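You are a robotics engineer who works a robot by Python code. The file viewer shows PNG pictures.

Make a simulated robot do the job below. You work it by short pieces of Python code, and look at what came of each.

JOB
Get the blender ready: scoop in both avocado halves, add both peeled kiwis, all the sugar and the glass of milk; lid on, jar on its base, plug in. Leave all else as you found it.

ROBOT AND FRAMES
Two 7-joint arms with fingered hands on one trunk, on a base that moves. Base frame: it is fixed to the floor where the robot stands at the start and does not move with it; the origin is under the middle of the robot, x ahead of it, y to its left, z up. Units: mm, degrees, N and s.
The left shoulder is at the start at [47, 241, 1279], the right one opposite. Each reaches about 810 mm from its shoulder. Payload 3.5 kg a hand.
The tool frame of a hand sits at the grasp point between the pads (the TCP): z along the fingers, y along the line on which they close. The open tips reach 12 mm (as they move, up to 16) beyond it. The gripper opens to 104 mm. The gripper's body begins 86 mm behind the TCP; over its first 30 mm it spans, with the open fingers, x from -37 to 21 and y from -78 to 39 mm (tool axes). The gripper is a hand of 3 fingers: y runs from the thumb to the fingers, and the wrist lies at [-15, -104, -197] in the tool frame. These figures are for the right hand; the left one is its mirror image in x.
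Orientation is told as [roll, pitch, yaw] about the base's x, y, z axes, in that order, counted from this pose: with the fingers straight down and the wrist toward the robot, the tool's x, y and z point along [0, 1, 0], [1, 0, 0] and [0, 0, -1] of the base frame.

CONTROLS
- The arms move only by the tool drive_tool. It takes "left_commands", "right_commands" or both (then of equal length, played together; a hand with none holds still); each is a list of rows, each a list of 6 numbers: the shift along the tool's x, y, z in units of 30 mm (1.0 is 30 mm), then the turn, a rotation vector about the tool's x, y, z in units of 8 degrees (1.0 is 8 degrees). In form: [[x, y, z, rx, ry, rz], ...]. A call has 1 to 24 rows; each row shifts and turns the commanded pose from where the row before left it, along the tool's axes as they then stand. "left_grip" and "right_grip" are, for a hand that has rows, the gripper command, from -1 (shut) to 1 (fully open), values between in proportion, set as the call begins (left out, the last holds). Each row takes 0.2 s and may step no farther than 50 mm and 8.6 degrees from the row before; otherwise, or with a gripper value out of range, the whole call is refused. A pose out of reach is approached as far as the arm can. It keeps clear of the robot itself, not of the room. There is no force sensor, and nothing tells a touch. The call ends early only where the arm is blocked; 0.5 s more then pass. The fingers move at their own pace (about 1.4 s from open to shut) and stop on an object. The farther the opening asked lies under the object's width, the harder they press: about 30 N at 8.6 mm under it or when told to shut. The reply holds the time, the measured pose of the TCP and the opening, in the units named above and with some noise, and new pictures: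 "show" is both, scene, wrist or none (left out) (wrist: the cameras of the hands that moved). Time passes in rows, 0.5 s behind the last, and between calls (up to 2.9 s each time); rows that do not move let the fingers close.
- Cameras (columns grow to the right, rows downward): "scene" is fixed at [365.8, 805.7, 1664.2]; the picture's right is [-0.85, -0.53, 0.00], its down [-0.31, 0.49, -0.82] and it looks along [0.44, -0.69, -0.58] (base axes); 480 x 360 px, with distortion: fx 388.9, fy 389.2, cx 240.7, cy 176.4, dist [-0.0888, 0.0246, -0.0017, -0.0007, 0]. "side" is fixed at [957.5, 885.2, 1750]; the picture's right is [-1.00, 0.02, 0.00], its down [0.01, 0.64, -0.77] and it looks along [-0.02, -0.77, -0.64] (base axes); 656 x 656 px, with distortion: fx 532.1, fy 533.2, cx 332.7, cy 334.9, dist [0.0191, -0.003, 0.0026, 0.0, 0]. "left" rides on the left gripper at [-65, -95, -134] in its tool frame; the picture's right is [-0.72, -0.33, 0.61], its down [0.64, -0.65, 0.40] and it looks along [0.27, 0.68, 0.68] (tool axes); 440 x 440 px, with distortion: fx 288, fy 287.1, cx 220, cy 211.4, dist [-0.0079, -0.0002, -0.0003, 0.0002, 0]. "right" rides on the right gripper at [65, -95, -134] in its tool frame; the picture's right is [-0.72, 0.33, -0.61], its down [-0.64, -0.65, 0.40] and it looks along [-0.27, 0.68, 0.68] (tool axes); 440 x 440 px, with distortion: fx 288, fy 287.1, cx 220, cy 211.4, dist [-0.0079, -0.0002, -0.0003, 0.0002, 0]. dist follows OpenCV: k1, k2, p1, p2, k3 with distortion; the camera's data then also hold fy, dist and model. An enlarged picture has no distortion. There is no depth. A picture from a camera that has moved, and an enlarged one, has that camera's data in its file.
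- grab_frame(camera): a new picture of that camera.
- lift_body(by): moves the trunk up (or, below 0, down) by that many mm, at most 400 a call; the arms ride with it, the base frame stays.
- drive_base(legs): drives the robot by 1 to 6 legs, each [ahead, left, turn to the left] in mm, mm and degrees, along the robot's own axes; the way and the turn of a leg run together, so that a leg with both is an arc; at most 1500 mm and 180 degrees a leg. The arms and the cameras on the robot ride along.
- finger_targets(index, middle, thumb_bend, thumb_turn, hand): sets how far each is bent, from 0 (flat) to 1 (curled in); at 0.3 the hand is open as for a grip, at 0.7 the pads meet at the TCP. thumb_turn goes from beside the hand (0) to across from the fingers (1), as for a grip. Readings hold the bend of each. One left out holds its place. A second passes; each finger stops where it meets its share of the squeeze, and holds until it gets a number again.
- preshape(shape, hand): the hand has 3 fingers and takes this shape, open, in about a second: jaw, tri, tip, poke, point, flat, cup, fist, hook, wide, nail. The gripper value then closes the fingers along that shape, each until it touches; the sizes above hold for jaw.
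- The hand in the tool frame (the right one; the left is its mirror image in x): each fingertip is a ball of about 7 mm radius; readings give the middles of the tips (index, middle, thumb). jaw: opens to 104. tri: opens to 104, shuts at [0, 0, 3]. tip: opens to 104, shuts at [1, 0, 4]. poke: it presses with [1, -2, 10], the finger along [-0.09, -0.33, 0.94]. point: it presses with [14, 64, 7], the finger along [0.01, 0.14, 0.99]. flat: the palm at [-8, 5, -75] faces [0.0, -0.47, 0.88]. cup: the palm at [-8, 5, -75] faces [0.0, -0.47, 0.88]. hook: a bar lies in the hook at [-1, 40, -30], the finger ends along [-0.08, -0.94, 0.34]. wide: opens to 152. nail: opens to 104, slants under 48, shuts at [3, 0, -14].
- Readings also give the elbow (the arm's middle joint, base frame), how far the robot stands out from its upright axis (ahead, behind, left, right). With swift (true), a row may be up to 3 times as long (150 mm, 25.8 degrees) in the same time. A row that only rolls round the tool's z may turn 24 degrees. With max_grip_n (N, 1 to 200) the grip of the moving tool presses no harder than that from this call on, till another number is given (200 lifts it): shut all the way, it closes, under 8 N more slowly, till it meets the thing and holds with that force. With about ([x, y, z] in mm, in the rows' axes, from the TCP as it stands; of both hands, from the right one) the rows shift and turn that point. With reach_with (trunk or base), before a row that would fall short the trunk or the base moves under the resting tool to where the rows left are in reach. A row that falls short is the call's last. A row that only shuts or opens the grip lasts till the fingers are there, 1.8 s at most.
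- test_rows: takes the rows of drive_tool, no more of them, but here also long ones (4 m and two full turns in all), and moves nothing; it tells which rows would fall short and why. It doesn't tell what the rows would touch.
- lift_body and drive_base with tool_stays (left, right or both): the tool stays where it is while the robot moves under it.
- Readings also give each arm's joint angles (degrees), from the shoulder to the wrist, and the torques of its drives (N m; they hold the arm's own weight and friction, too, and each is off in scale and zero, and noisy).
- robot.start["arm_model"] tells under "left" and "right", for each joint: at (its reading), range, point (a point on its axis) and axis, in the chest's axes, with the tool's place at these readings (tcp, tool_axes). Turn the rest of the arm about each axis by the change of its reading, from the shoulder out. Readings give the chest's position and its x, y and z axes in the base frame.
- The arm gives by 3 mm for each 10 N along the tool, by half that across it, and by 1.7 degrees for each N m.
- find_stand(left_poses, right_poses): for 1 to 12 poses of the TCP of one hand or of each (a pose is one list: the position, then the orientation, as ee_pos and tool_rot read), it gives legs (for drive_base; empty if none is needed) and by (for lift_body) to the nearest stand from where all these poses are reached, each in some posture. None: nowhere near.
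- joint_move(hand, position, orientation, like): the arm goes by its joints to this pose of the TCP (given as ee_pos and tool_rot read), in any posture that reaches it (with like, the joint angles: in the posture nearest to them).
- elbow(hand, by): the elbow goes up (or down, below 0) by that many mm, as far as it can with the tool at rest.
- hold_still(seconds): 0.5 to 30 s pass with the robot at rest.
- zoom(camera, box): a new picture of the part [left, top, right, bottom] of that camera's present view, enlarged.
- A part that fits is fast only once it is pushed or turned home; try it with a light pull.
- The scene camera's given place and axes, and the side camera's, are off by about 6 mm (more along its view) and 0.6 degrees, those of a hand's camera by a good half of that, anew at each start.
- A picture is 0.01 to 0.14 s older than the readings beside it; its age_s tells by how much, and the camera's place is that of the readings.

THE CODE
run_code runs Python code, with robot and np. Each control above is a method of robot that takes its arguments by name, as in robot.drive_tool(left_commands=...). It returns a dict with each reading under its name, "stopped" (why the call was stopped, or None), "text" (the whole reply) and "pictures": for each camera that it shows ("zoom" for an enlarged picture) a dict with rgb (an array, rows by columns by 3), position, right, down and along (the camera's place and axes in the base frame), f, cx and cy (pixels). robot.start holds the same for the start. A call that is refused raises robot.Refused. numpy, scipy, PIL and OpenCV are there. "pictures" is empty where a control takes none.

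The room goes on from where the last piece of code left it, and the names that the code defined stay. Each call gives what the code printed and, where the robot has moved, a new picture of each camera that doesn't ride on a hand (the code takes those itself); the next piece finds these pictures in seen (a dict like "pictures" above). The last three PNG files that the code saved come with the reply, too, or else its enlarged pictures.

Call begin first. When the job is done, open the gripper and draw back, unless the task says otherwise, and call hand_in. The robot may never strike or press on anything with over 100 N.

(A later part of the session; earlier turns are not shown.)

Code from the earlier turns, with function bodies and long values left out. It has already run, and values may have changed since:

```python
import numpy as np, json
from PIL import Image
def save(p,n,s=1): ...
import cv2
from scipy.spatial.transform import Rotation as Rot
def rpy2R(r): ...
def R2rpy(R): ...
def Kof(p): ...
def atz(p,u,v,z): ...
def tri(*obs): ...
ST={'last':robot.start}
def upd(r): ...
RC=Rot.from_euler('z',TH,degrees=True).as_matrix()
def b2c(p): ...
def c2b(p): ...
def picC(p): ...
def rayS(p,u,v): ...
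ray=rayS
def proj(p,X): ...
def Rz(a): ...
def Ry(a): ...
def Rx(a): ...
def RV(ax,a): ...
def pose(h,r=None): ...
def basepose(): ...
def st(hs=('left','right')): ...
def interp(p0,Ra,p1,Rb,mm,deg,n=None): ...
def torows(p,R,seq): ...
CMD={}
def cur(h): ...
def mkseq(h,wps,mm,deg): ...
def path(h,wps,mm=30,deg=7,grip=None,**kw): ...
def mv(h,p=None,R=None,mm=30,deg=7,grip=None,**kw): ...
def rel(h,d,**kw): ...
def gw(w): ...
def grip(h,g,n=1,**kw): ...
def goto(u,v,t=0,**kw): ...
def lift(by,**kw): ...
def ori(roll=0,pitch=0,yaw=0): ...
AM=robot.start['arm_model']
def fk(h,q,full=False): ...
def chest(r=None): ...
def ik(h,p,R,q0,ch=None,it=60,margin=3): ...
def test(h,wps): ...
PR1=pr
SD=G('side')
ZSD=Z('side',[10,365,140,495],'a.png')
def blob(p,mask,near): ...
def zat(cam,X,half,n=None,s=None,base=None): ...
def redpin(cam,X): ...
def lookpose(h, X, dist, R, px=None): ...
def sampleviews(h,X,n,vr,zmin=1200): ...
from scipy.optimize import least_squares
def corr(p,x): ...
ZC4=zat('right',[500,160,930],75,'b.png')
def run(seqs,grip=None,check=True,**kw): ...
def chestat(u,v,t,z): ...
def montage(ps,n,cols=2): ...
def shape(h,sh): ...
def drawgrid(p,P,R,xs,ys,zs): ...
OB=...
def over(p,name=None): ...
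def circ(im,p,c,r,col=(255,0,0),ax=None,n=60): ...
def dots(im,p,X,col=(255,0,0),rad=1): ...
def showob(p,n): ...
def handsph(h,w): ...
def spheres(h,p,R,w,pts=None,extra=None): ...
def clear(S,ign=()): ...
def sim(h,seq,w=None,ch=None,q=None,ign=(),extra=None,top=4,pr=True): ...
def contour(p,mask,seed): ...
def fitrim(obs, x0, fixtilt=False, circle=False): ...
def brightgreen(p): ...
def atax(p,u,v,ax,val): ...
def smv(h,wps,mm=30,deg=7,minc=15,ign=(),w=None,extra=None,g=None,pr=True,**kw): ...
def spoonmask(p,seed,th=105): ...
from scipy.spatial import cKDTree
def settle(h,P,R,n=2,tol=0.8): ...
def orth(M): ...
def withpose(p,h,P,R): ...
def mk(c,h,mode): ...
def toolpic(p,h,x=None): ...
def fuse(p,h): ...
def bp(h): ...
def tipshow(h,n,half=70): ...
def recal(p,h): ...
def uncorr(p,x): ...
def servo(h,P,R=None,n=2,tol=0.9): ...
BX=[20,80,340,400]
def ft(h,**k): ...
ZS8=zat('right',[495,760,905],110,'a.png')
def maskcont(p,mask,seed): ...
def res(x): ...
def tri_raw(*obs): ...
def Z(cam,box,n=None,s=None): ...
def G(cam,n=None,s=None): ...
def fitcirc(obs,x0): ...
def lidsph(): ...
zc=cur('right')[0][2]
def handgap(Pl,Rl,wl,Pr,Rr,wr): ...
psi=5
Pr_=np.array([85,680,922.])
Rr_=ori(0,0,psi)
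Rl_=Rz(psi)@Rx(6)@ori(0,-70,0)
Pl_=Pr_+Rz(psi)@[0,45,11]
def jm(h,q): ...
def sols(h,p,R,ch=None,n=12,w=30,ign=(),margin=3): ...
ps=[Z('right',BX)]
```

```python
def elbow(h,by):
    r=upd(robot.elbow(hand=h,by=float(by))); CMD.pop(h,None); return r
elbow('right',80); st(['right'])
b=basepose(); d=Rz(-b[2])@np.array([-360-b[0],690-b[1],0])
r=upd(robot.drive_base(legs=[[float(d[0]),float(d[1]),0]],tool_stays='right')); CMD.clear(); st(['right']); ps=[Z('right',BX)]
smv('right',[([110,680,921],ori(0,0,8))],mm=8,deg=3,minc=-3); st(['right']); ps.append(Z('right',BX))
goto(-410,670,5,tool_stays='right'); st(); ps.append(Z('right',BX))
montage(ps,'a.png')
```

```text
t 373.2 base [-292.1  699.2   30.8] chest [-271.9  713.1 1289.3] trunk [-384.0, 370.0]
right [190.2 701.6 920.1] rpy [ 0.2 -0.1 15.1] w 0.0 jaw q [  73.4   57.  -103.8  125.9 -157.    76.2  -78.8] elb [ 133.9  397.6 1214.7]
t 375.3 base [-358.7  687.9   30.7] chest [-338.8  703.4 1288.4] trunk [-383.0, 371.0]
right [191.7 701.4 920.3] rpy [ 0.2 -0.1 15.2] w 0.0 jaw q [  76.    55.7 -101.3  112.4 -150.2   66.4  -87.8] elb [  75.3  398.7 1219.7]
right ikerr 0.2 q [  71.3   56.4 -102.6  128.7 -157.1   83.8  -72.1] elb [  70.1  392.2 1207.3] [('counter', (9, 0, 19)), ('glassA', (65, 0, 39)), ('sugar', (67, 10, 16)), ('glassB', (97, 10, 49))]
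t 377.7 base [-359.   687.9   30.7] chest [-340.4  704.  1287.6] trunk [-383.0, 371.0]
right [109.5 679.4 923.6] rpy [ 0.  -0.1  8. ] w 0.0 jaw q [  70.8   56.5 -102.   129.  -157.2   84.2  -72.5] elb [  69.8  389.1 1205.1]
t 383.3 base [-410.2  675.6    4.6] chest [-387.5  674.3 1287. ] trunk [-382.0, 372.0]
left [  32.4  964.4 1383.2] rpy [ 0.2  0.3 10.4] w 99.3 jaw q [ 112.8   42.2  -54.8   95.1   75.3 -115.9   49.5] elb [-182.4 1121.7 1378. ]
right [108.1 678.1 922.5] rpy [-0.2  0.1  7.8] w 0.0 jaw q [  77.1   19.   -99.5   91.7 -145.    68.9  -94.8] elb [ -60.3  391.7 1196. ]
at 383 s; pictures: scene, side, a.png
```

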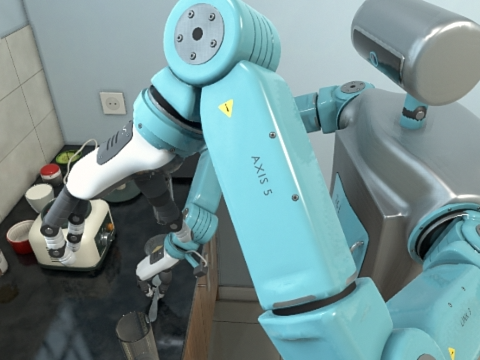

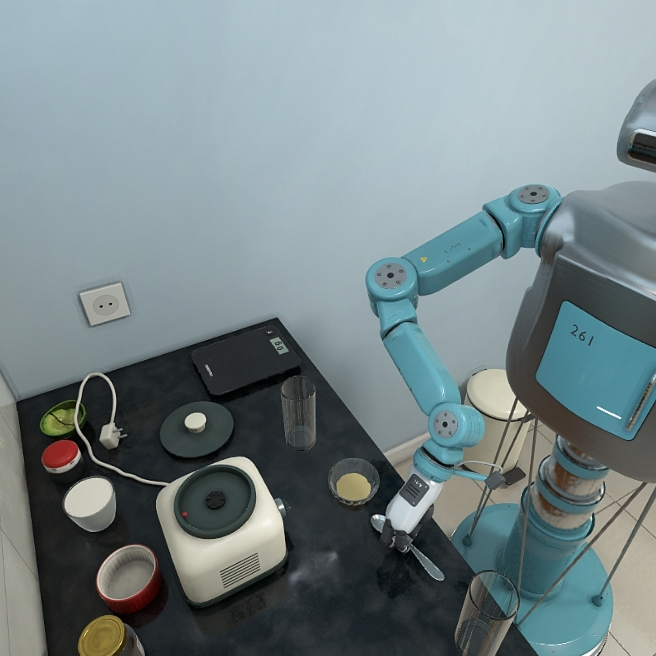

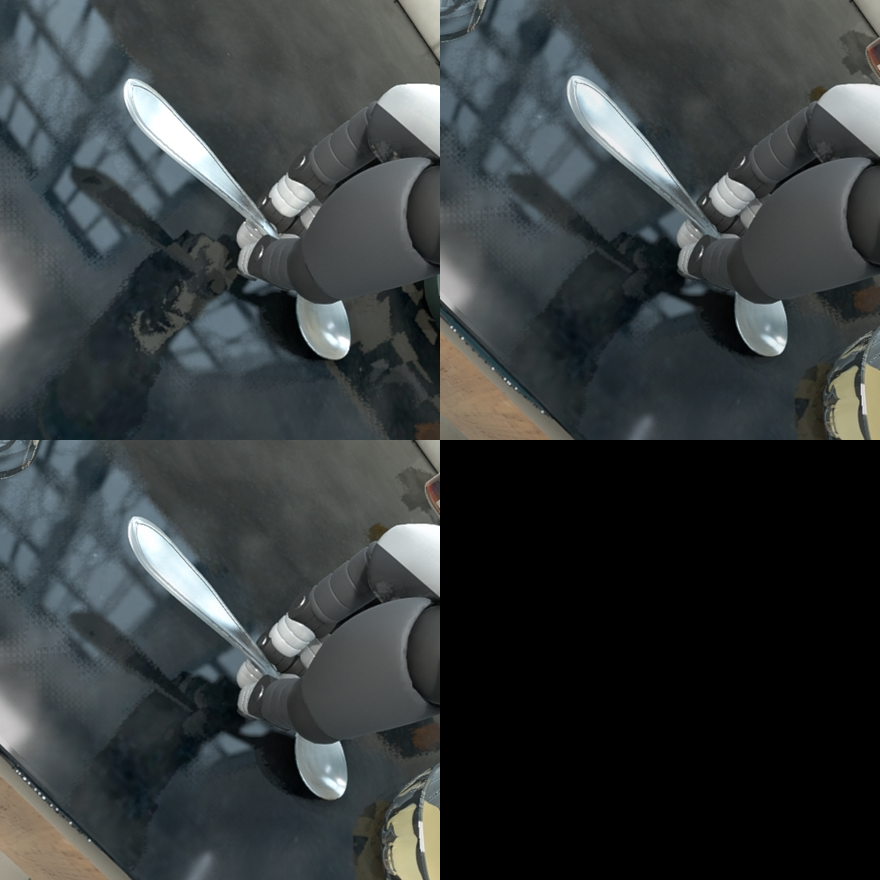

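```python
smv('right',[([88,680,922],ori(0,0,8))],mm=6,deg=3,minc=-3)
SM=np.array([(0,0,1),(1,6,1),(3,10.5,1),(8,15.5,1),(18,18,1.5),(28,17,3.3),(38,15,6),(48,13,8.2),(58,10.5,10.6),(68,8.5,13),(78,7,15),(88,6,16),(98,5.5,15.7),(108,5.5,14.7),(115,8,12.7),(118,15,12),(124,24.5,11.7),(132,32,11.5),(140,33.5,11.7),(148,31.5,12),(156,26,12),(162,18.5,12),(166,10,12),(167.5,0,12)])
ss=np.unique(np.r_[SM[:,0],np.arange(0,167,1.)]); sw_=np.interp(ss,SM[:,0],SM[:,1])/2; sh_=np.interp(ss,SM[:,0],SM[:,2])-0.7
SOUT=np.r_[np.c_[ss,sw_,sh_],np.c_[ss,-sw_,sh_]]
def spt(s,dz=-1.2): return np.array([s,0,np.interp(s,SM[:,0],SM[:,2])+dz])
def fitspoon(obs,T,R,pts=()):
    def f(x):
        Rr=Rot.from_rotvec(x[3:]/100).as_matrix()@R; Tt=T+x[:3]+(R-Rr)@spt(90); X=Tt+SOUT@Rr.T; r=[]
        for p,P in obs:
            uv=proj(p,X); t=cKDTree(uv); d,i=t.query(P,k=2); a,b=uv[i[:,0]],uv[i[:,1]]; e=b-a; L=np.linalg.norm(e,axis=1)+1e-9
            dist=np.abs((P-a)[:,0]*e[:,1]-(P-a)[:,1]*e[:,0])/L; dist=np.where(np.abs(i[:,0]-i[:,1])==1,dist,d[:,0])
            k=np.linalg.norm(Tt+Rr@spt(90)-p['position'])/(p['f']*p.get('s',1)); r+=list(dist*k)
        for p,s,u,v in pts:
            o,w=ray(p,u,v); d=Tt+Rr@spt(s,-.7)-o; r+=list(2*(d-w*(d@w)))
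        return np.r_[r,x*0.01]
    s=least_squares(f,np.zeros(6),loss='soft_l1',diff_step=None,x_scale=1.); x=s.x
    Rr=Rot.from_rotvec(x[3:]/100).as_matrix()@R; return T+x[:3]+(R-Rr)@spt(90),Rr,np.sqrt(np.mean(s.fun**2))
def showspoon(p,T,R,n=None):
    im=over(p); dots(im,p,T+SOUT[::3]@R.T)
    if n: Image.fromarray(im).save(n)
    return im
HA=Z('right',[20,80,340,400],'a.png'); HB=zat('side',[88,690,925],65,'b.png'); HE=G('right','c.png')
```

```text
right ikerr 0.1 q [  76.6   19.7 -100.    96.3 -146.8   71.6  -92. ] elb [ -63.4  385.2 1192.9] [('counter', (11, 3, 9)), ('sugar', (66, 0, 15)), ('glassA', (108, 3, 0)), ('base', (152, 0, 10))]
at 385 s; pictures: scene, side, a.png, b.png, c.png
```

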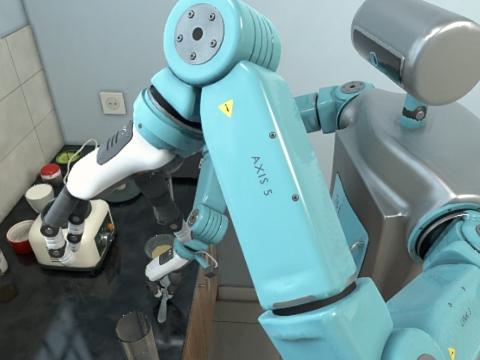

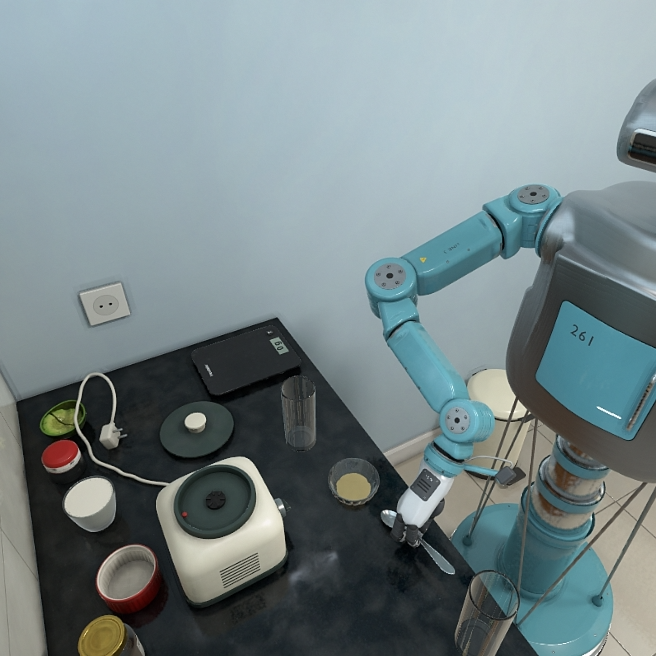

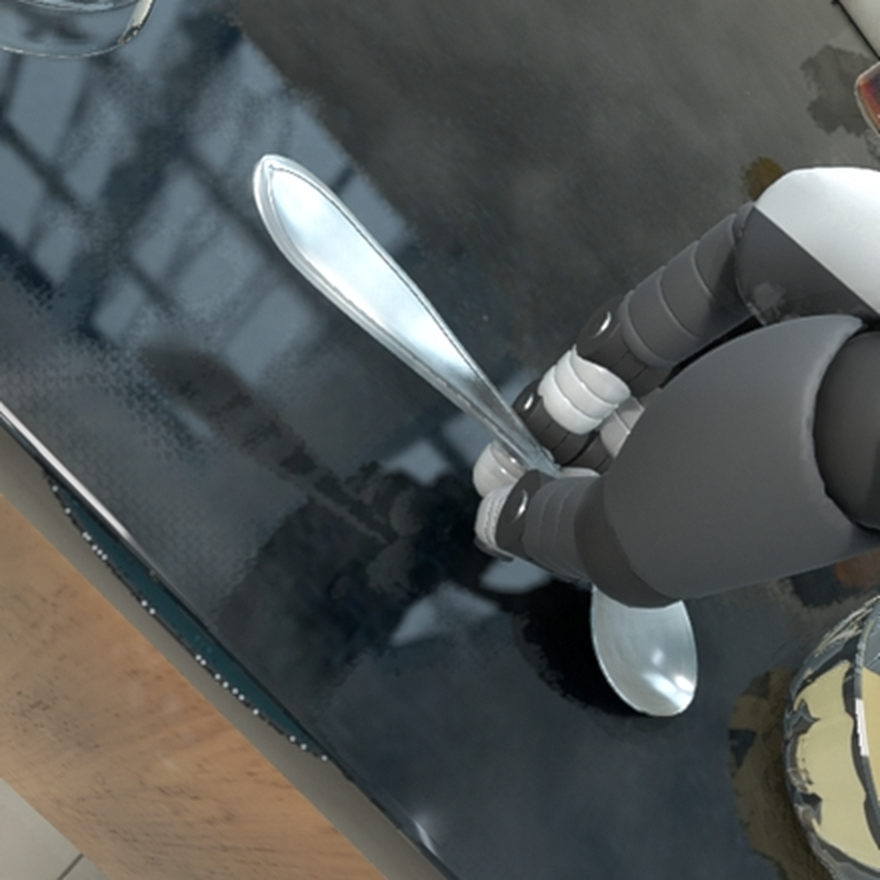

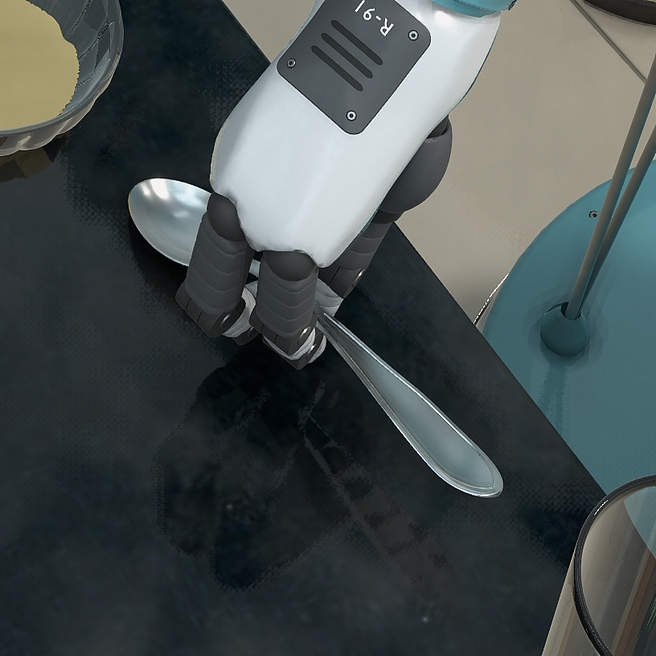

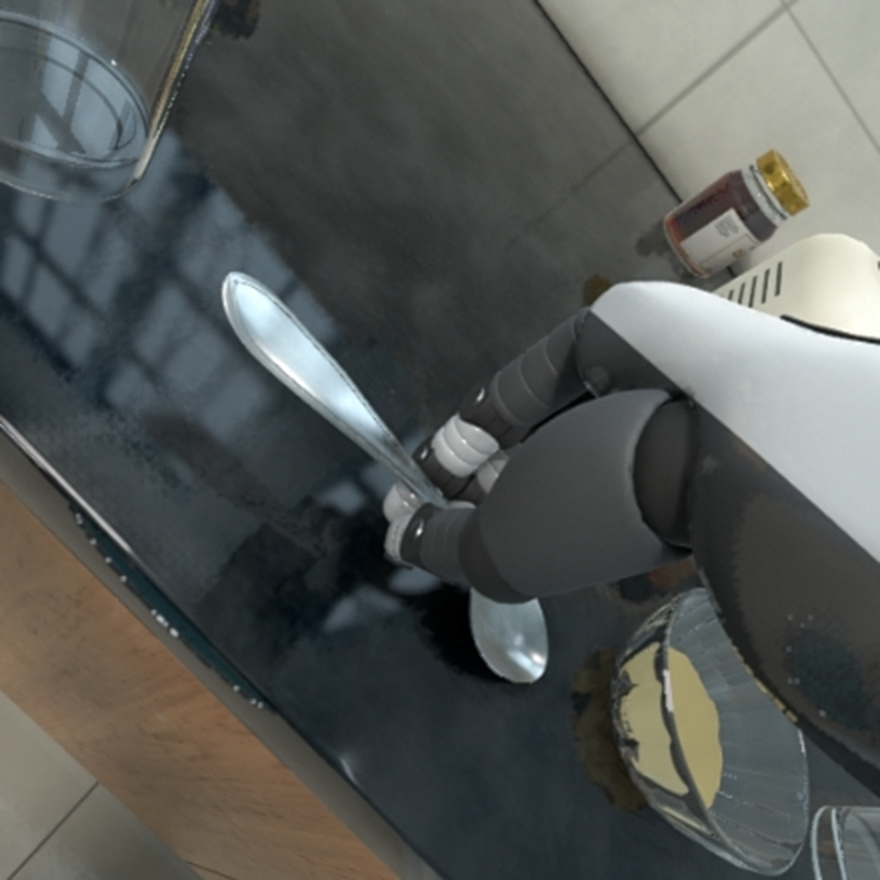

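```python
print('edge',atz(HB,225,0,901),atz(HB,604,492,901),atz(HA,0,408,901),atz(HA,450,875,901))
tl=tri((HA,266,155),(HB,499,493)); tp=tri((HA,675,714),(HB,134,186)); print(tl,tp)
def frameXZ(x,zhint):
    x=np.array(x,float); x/=np.linalg.norm(x); y=np.cross(zhint,x); y/=np.linalg.norm(y); return np.array([x,y,np.cross(x,y)]).T
Rs=frameXZ(tp[0]-tl[0],[0,0,1])@Ry(3.7); Ts=tl[0]
PA=np.array([(253,185),(258,215),(280,250),(330,300),(400,358),(460,405),(290,160),(330,192),(380,248),(430,308),(480,375),(592,610),(598,660),(620,698),(650,715),(690,700),(696,655),(688,615)],float)
PB=np.array([(502,480),(488,458),(450,421),(400,378),(360,343),(480,496),(450,483),(410,443),(370,390),(340,349),(128,205),(135,230),(160,252),(150,179),(185,182)],float)
Ts,Rs,e=fitspoon([(HA,PA),(HB,PB)],Ts,Rs,[(HA,0,266,155),(HB,0,499,493)]); print(Ts,np.round(Rs,3).tolist(),e)
for s_ in(35,45,55,88,140): print(s_,Ts+Rs@spt(s_))
montage([showspoon(HA,Ts,Rs),showspoon(HB,Ts,Rs)],'a.png')
```

```text
edge [ 23.9 556.6 901. ] [ 38.2 772.3 901. ] [ 39.  762.4 901. ] [ 30.9 641.5 901. ]
(array([ 86.9, 766.1, 943. ]), [1.0, 1.0]) (array([ 98. , 599.5, 896.8]), [0.2, 0.2])
[ 86.7 766.3 942.4] [[0.085, 0.991, -0.107], [-0.954, 0.05, -0.295], [-0.287, 0.127, 0.95]] 0.6773607201866578
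35 [ 89.3 731.7 936.2]
45 [ 89.9 721.5 935.5]
55 [ 90.5 711.3 934.9]
88 [ 92.6 678.  931.2]
140 [ 97.5 629.6 912.2]
at 385 s; pictures: a.png
```

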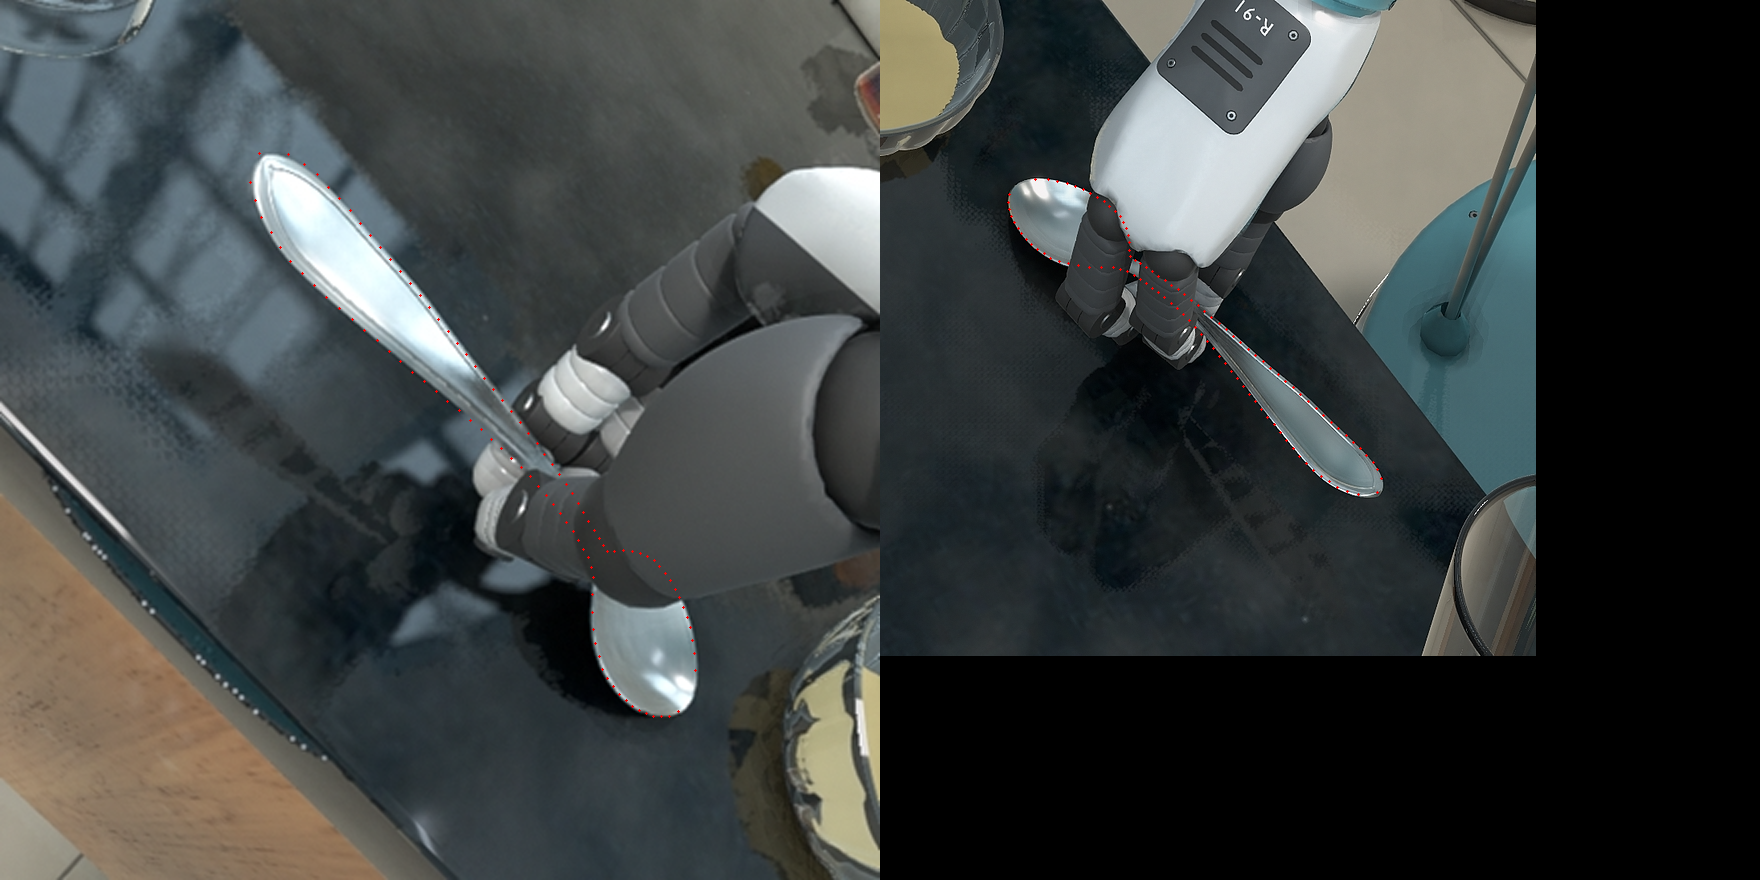

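```python
print('back',atz(ZS8,425,0,901),atz(ZS8,878,440,901),atz(ZC4,75,2,901),atz(ZC4,872,427,901),atz(PR1,305,5,901),atz(PR1,565,310,901))
print('side',atz(ZSD,35,183,901),atz(ZSD,600,0,901),atz(SD,277,318,901))
def clear(S,ign=()):
    out={}
    for k,(u,v,r,z) in OB.items():
        if k in ign: continue
        dr=np.hypot(S[:,0]-u,S[:,1]-v)-r; dz=S[:,2]-z
        d=np.where((dr>0)&(dz>0),np.hypot(dr,dz),np.maximum(dr,dz))-S[:,3]; out[k]=(d.min(),d.argmin())
    uu=S[:,0]-0.064*S[:,1]
    dr=-13-uu; dz=S[:,2]-901; d=np.where((dr>0)&(dz>0),np.hypot(dr,dz),np.maximum(dr,dz))-S[:,3]; out['counter']=(d.min(),d.argmin())
    d=np.where(S[:,2]>1280,560,607)-uu-S[:,3]; out['back']=(d.min(),d.argmin()); d=S[:,1]+0.064*S[:,0]-3-S[:,3]; out['side']=(d.min(),d.argmin())
    return {k:v for k,v in out.items() if k not in ign}
def jmove(h,P,R,like=None):
    a=dict(hand=h,position=[float(x) for x in c2b(P)],orientation=[float(x) for x in R2rpy(RC@R)])
    if like is not None: a['like']=[float(x) for x in like]
    r=upd(robot.joint_move(**a)); CMD[h]=(np.array(P,float),R); st([h]); return r
def hframe(x,zh):
    x=np.array(x,float); x/=np.linalg.norm(x); y=np.cross(zh,x); y/=np.linalg.norm(y); return np.array([x,y,np.cross(x,y)]).T
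xl=(Ts+Rs@spt(37))-(Ts+Rs@spt(57)); Rl_=hframe(xl,Ry(8)@[1,0,0]); Pl_=Ts+Rs@spt(47)-Rl_@[0,0,3]; print(Pl_,np.round(Rl_,2).tolist())
print(handgap(Pl_,Rl_,24,*bp('right'),0))
Pst=np.array([0,1020,1080.]); 
S_=sols('left',Pst,Rl_,n=12)
for s in S_: print(*s)
q=[s for s in S_ if s[2][5]>0][0][2]
sim('left',interp(Pst,Rl_,np.array([10,780,990.]),Rl_,30,7)+interp(np.array([10,780,990.]),Rl_,Pl_-Rl_@[0,0,45],Rl_,30,7)+[(Pl_,Rl_)],26,q=q)
```

```text
back [662.4 865.6 901. ] [646.7 603.3 901. ] [628.8 310.9 901. ] [606.6 -37.2 901. ] [ 690.9 1316.5  901. ] [658.3 814.1 901. ]
side [606.9 -40.4 901. ] [368.1 -26.6 901. ] [ -6.9   0.2 901. ]
[ 87.  719.3 935.8] [[-0.06, 0.14, 0.99], [1.0, -0.06, 0.07], [0.07, 0.99, -0.14]]
(7.8, (np.int64(9), np.int64(3)))
27 235 [ 33.8  71.4 -85.5 117.4  90.2  83.4 -48.4] [-348.4 1196.6 1179.6]
27 235 [-20.7  18.8   6.9 117.4  18.3  25.9  -2.4] [-489.3 1007.7 1015.4]
25 235 [  53.4   70.6 -108.5  117.4   93.9   90.3  -48.2] [-321.9 1197.6 1196.7]
23 235 [  58.7   69.9 -114.8  117.4  -85.   -92.4  132. ] [-313.8 1197.  1201.6]
21 235 [  62.8   69.2 -119.8  117.4  -84.1  -94.1  132.2] [-307.  1196.3 1205.6]
15 235 [ -12.7   -8.4   26.1  117.4  129.5  -35.5 -123.3] [-447.   878.9  990.7]
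left ikerr 0.1 q [ 33.2   4.6 -87.8  58.   86.8  85.7 -55.8] elb [-239.8  923.9 1021.4] [('counter', (-2, 12, 26)), ('glassA', (63, 5, 9)), ('sugar', (114, 12, 8)), ('base', (220, 12, 9))]
at 385 s; pictures: none, as the robot has not moved
```

```python
rel('right',[-3,0,4],mm=3)
Rl_=hframe(xl+[0,0,1.2],Ry(15)@[1,0,0]); Pl_=Ts+Rs@spt(47)+[-3,0,7]-Rl_@[0,0,3]
grip('left',gw(28),n=1)
smv('left',[([0,1050,1250],ori(0,-30,0))])
jmove('left',Pst,Rl_,like=[20,50,-60,117,70,65,-40])
smv('left',[([5,790,1000],Rl_),(Pl_-Rl_@[0,0,42],Rl_)],mm=20,w=28); st()
HA=Z('right',[20,80,340,400],'a.png'); HB=zat('side',[88,690,925],65,'b.png'); HC=Z('left',[120,60,440,380],'c.png')
```

```text
left ikerr 0.2 q [ 77.   95.8 -53.3 138.   57.9 -52.1  52.3] elb [-415.4 1216.7 1304.2] [('glassA', (265, 5, 9)), ('jar', (281, 5, 19)), ('spout', (320, 5, 19)), ('kbowl', (332, 5, 19))]
Traceback (most recent call last):
  File "code78", line 6, in <module>
    jmove('left',Pst,Rl_,like=[20,50,-60,117,70,65,-40])
    ~~~~~^^^^^^^^^^^^^^^^^^^^^^^^^^^^^^^^^^^^^^^^^^^^^^^
  File "code77", line 17, in jmove
    r=upd(robot.joint_move(**a)); CMD[h]=(np.array(P,float),R); st([h]); return r
          ~~~~~~~~~~~~~~~~^^^^^
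Refused: it found no way there; nothing moved
at 389 s; pictures: scene, side
```

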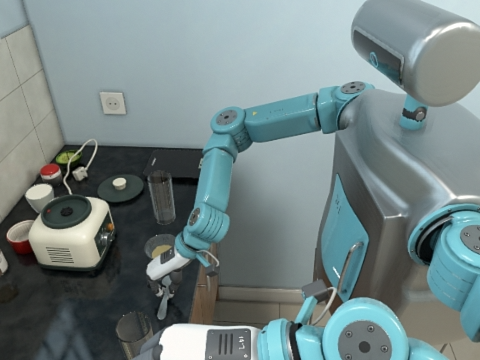

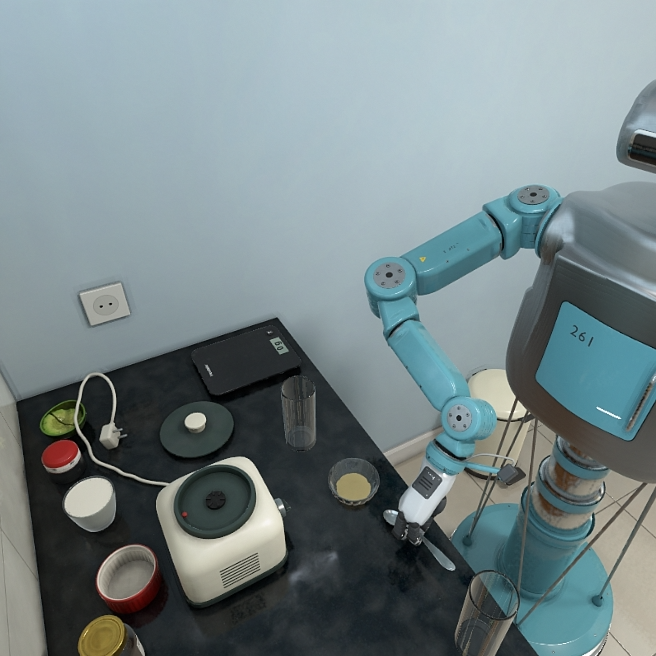

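```python
st(['left'])
def tpath(h,wps,mm=50,deg=8.5):
    p,R=cur(h); seq=mkseq(h,wps,mm,deg); print(len(seq))
    if len(seq)>24: seq=[seq[int(i)] for i in np.linspace(0,len(seq)-1,24)]
    t=robot.test_rows(**{h+'_commands':torows(p,R,seq)})['text']; print(t.split('\n')[0]); return 'would fall short' not in t
W=[([120,1020,1250],ori(0,-45,0)),([150,1000,1200],Rl_),([20,1000,1100],Rl_),([5,790,1000],Rl_),(Pl_-Rl_@[0,0,42],Rl_),(Pl_,Rl_)]
tpath('left',W); sim('left',mkseq('left',W,30,7),28)
for P in([120,1000,1200],[100,950,1250],[0,1100,1200]):
    print(P); 
    for s in sols('left',np.array(P,float),Rl_,n=10)[:4]: print('  ',*s)
```

```text
t 389.3 base [-410.2  675.6    4.6] chest [-386.3  675.9 1285.8] trunk [-382.0, 372.0]
left [   0.1 1049.5 1250.3] rpy [ -0.4 -30.3  -0. ] w 28.8 jaw q [ 91.   95.4 -66.4 138.2  58.2 -52.9  51.3] elb [-415.  1215.3 1297.9]
19
every row is in reach
left ikerr 0.1 q [ 33.8   9.8 -87.7  72.3 -86.  -80.8 111.4] elb [-238.5  953.  1022.6] [('counter', (10, 29, 29)), ('glassA', (57, 20, 9)), ('sugar', (114, 29, 8)), ('jar', (178, 9, 32))]
[120, 1000, 1200]
   22 205 [ 77.4  69.  -98.8 122.2 125.3  64.5 -64.4] [-282.4 1198.4 1241.5]
   22 205 [  12.3    3.1   11.8  122.2 -138.6   22.6  141. ] [-318.6  945.4  990.5]
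   22 205 [ 10.6  14.8   4.5 122.2  15.3 -16.3  -5.1] [-332.7 1001.4  998.4]
   22 205 [ 29.   60.9 -40.7 122.2 123.5  45.5 -80.1] [-320.4 1178.3 1145.8]
[100, 950, 1250]
   11 220 [ 82.8  65.8 -96.5 133.  137.2  70.3 -78.6] [-263.5 1192.1 1251.8]
   11 220 [ 106.3   62.  -123.5  133.   -41.2  -78.2  110.5] [-246.3 1185.  1303.3]
   11 220 [ 14.6   5.8   1.2 133.    7.8 -31.   -6.8] [-307.2  954.9  994.5]
   11 221 [ 54.9  63.8 -65.  133.1 137.   61.7 -88.8] [-280.2 1186.4 1195.1]
[0, 1100, 1200]
   12 324 [  75.6  100.1 -105.6  132.3  104.    58.2  -42.1] [-438.8 1215.7 1285.4]
   12 324 [  88.4  101.  -116.8  132.2  103.5   55.7  -42.9] [-445.3 1214.3 1274.9]
   12 324 [-20.4  33.8  28.6 132.3  29.2  -2.4   8. ] [-479.7 1089.4 1053.1]
   12 324 [-24.4  39.8  27.3 132.2 110.8   6.3 -70.9] [-487.7 1112.7 1076.1]
at 389 s; pictures: scene, side
```

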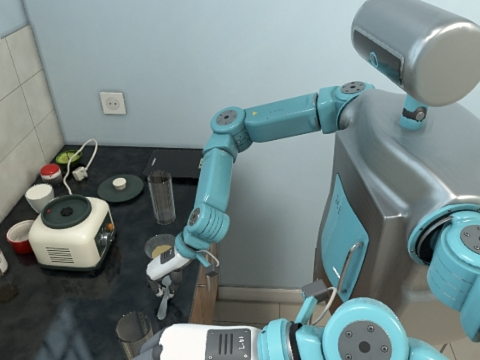

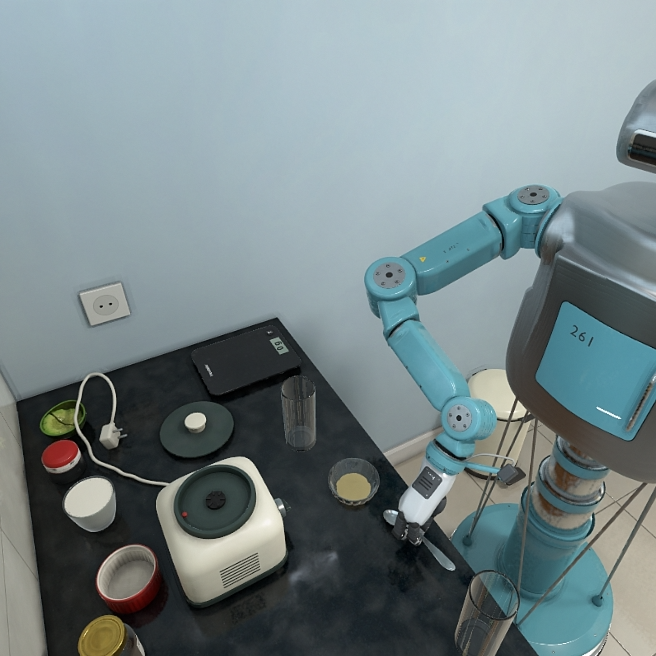

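```python
smv('left',W[:3],w=28); st(['left'])
smv('left',W[3:5],mm=20,w=28); st()
HA=Z('right',[20,80,340,400],'a.png'); HB=zat('side',[88,690,925],65,'b.png'); HC=Z('left',[120,60,440,380],'c.png')
```

```text
left ikerr 0.1 q [ 37.6  73.  -82.7 126.3 -79.  -74.3 119.7] elb [-344.  1202.1 1190.4] [('glassA', (115, 9, 39)), ('counter', (173, 15, 32)), ('jar', (178, 9, 32)), ('spout', (198, 9, 32))]
t 392.8 base [-410.2  675.6    4.6] chest [-387.6  675.  1292.6] trunk [-387.0, 367.0]
left [  21.6 1000.4 1100.9] rpy [ 25.6 -74.  -21.8] w 28.8 jaw q [ 35.3  72.5 -80.4 124.9 -79.8 -73.4 121. ] elb [-345.1 1199.4 1194.5]
left ikerr 0.0 q [ 29.2  12.3 -87.6  79.8 -89.3 -82.8 106.6] elb [-261.9  963.4 1019.8] [('counter', (22, 16, 30)), ('glassA', (57, 7, 9)), ('sugar', (126, 16, 9)), ('kbowl', (222, 0, 32))]
t 396.6 base [-410.2  675.6    4.6] chest [-388.1  674.1 1292.5] trunk [-387.0, 367.0]
left [ 44.5 714.8 955.1] rpy [ 26.1 -74.2 -21.9] w 28.8 jaw q [ 29.6  12.3 -88.   79.5 -89.1 -83.  107.1] elb [-261.5  964.2 1020.9]
right [ 85.9 678.7 926. ] rpy [-0.2  0.2  7.7] w 0.0 jaw q [  76.3   19.5 -100.3   96.3 -146.9   71.9  -91.4] elb [ -65.9  384.2 1197.2]
at 397 s; pictures: scene, side, a.png, b.png, c.png
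```

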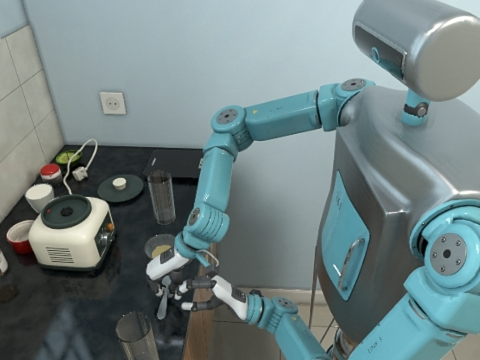

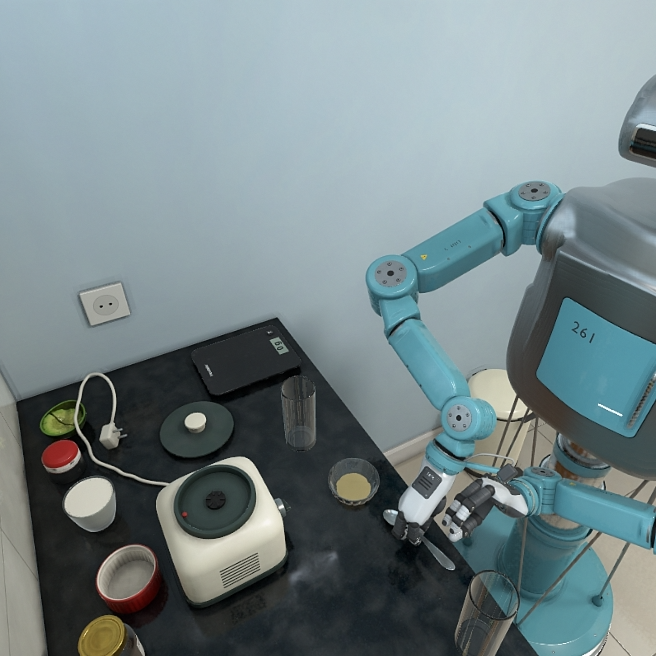

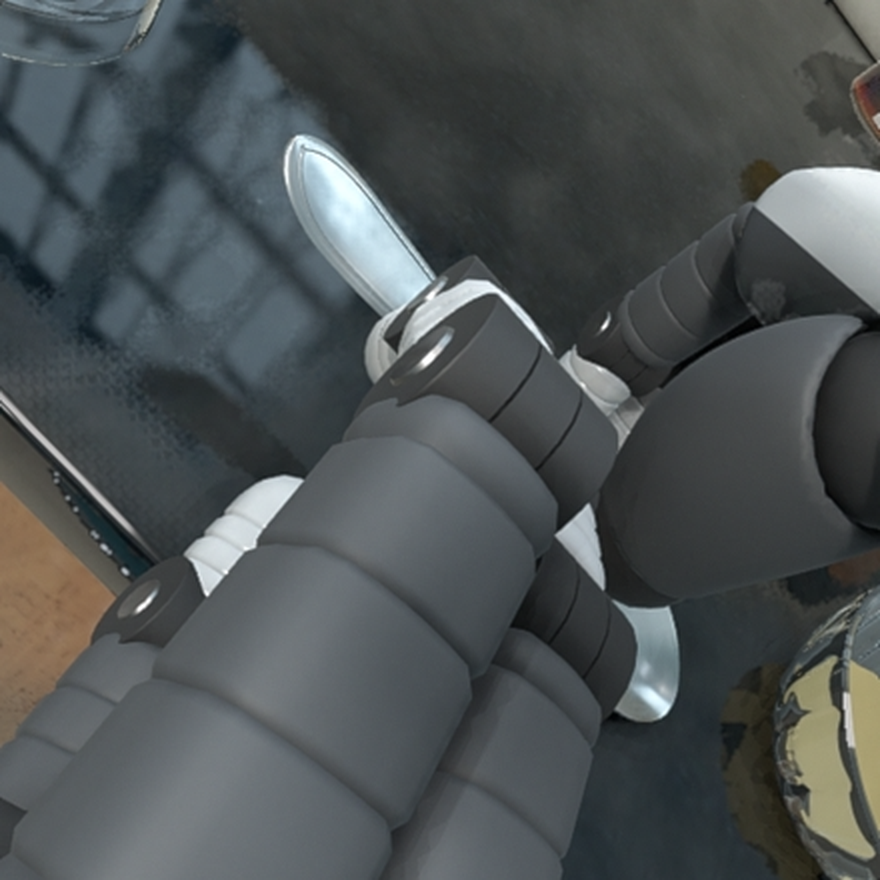

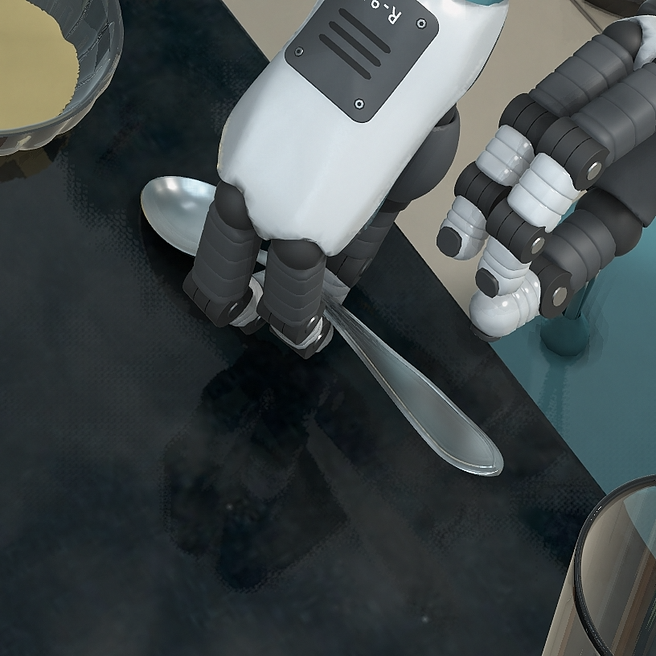

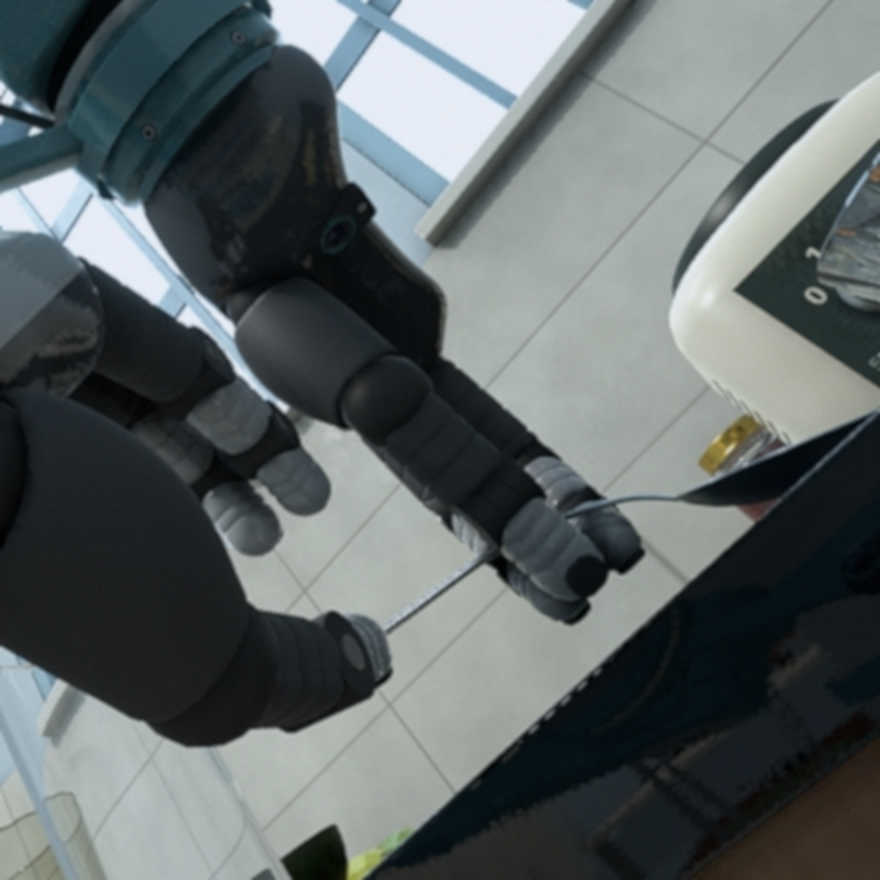

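```python
PA=np.array([(284,160),(288,195),(310,240),(350,287),(378,313),(322,141),(360,180),(400,228),(432,270),(679,660),(672,705),(645,723),(620,715)],float)
PB=np.array([(503,460),(488,437),(450,399),(400,358),(360,324),(480,476),(450,464),(410,425),(370,370),(340,333),(140,203),(148,226),(175,248),(165,176),(200,180)],float)
Ts,Rs,e=fitspoon([(HA,PA),(HB,PB)],Ts+[-3,0,8],Rs,[(HA,0,298,134),(HB,0,499,473)]); print(Ts,np.round(Rs,3).tolist(),e)
im=showspoon(HC,Ts,Rs); dots(im,HC,[Ts+Rs@spt(s_) for s_ in range(20,110,10)],(0,255,0),2); Image.fromarray(im).save('a.png')
xl=(Ts+Rs@spt(37))-(Ts+Rs@spt(57)); print(xl,Ts+Rs@spt(47),bp('left')[0],np.round(bp('left')[1],2).tolist())
```

```text
[ 87.1 764.8 952.7] [[0.052, 0.993, -0.108], [-0.934, 0.01, -0.358], [-0.355, 0.119, 0.927]] 0.5356492406120111
[-0.5 20.3  2.8] [ 88.8 718.5 942.3] [ 44.7 714.7 954.9] [[-0.06, 0.25, 0.97], [0.99, -0.1, 0.09], [0.12, 0.96, -0.24]]
at 397 s; pictures: a.png
```

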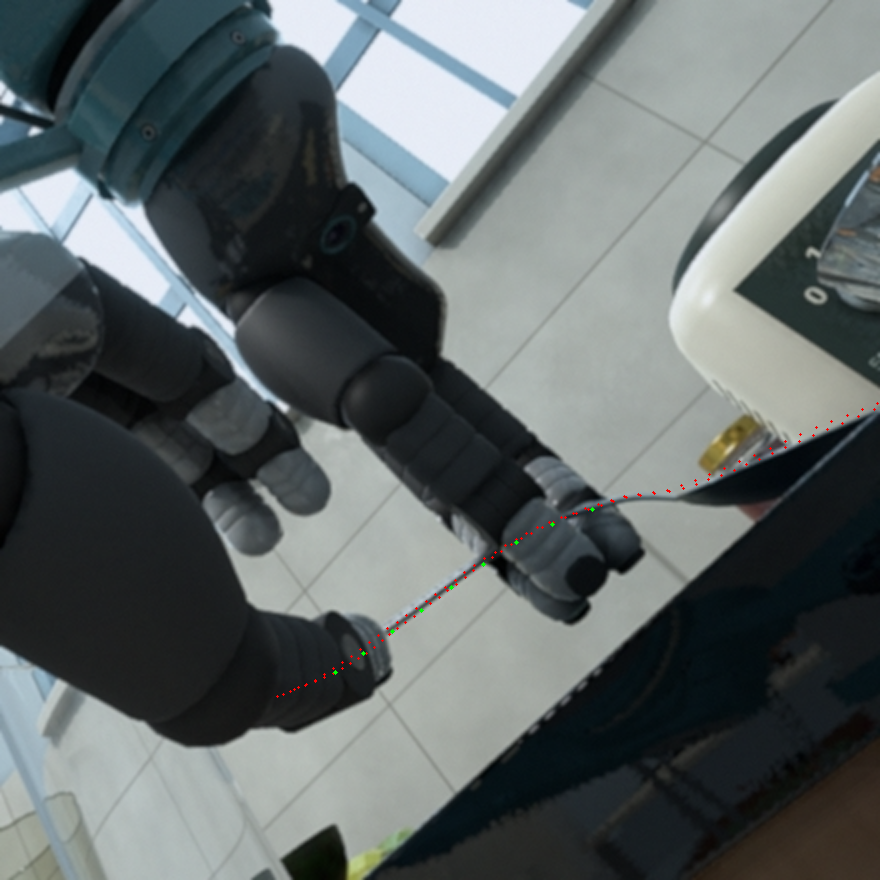

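```python
Rl_=hframe(xl,Ry(13)@[1,0,0]); Pl_=Ts+Rs@spt(47,-.7)-Rl_@[0,0,3.3]; print(Pl_,handgap(Pl_,Rl_,28,*bp('right'),0))
smv('left',[(Pl_,Rl_)],mm=8,minc=3); servo('left',Pl_); print(ST['last']['left_fingertips'])
def view3(n):
    a=zat('side',[88,710,940],40); b=zat('left',Pl_,70,s=1); c=zat('scene',[88,710,940],40,s=1,base=G('scene',s=1))
    montage([a,b,c],n,cols=3)
view3('a.png')
```

```text
[ 85.5 718.2 943.5] (4.0, (np.int64(2), np.int64(25)))
left ikerr 0.2 q [ 33.6   9.7 -87.8  68.6 -89.4 -79.8 115.4] elb [-240.4  950.5 1029.2] [('counter', (10, 5, 29)), ('glassA', (84, 5, 19)), ('sugar', (113, 5, 9)), ('base', (218, 5, 9))]
at [ 85.  717.9 943.2] err [-0.6 -0.2 -0.4]
[[-6.9, 21.1, 3.8], [10.4, 20.9, 3.8], [-0.1, -22.3, 3.1]]
at 399 s; pictures: scene, side, a.png
```

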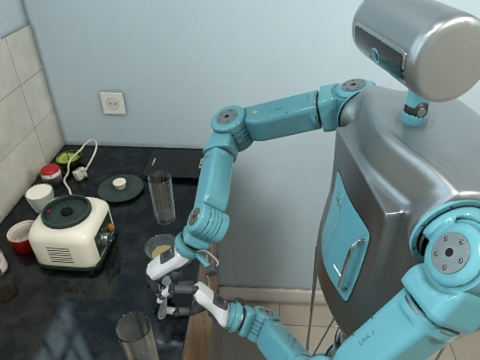

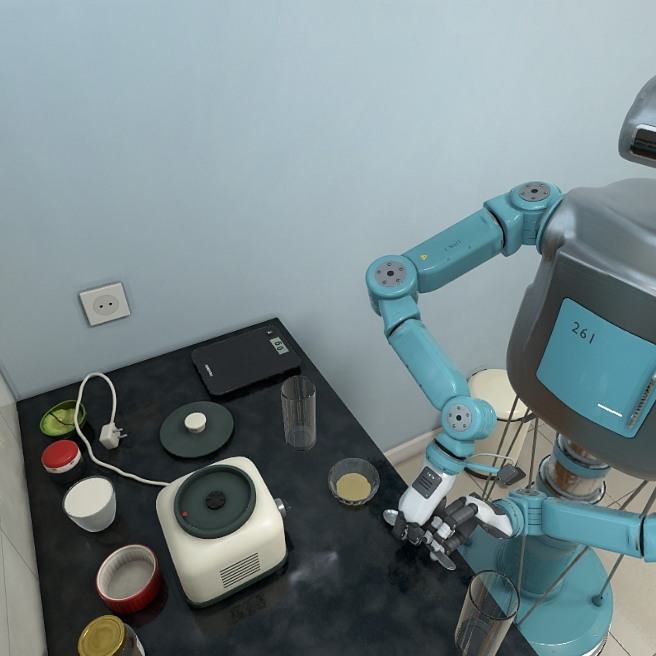

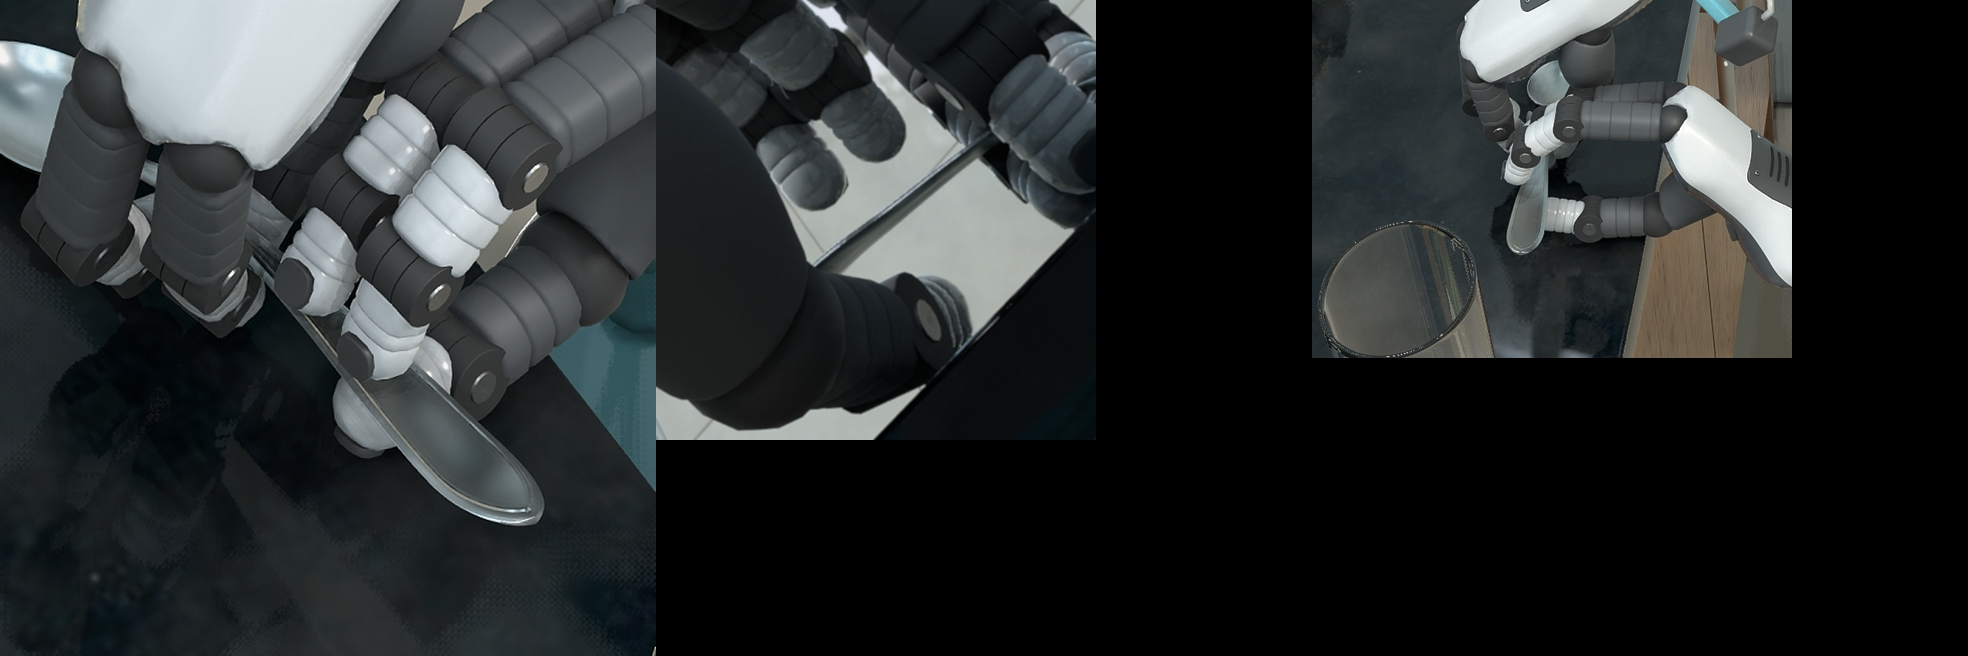

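```python
def view3(n):
    a=zat('side',[88,715,943],28); b=zat('left',Pl_,50,s=1); c=zat('scene',[88,715,943],24,s=1,base=G('scene',s=1))
    montage([cv2.resize(np.asarray(x['rgb']),(600,int(600*x['rgb'].shape[0]/x['rgb'].shape[1])),interpolation=cv2.INTER_CUBIC) for x in(a,b,c)],n,cols=3)
grip('left',gw(8),n=4); print(ST['last']['left_fingertips']); view3('a.png')
```

```text
[[-5.5, 11.9, 3.7], [11.2, 11.3, 3.6], [0.0, -12.3, 2.7]]
at 401 s; pictures: scene, side, a.png
```

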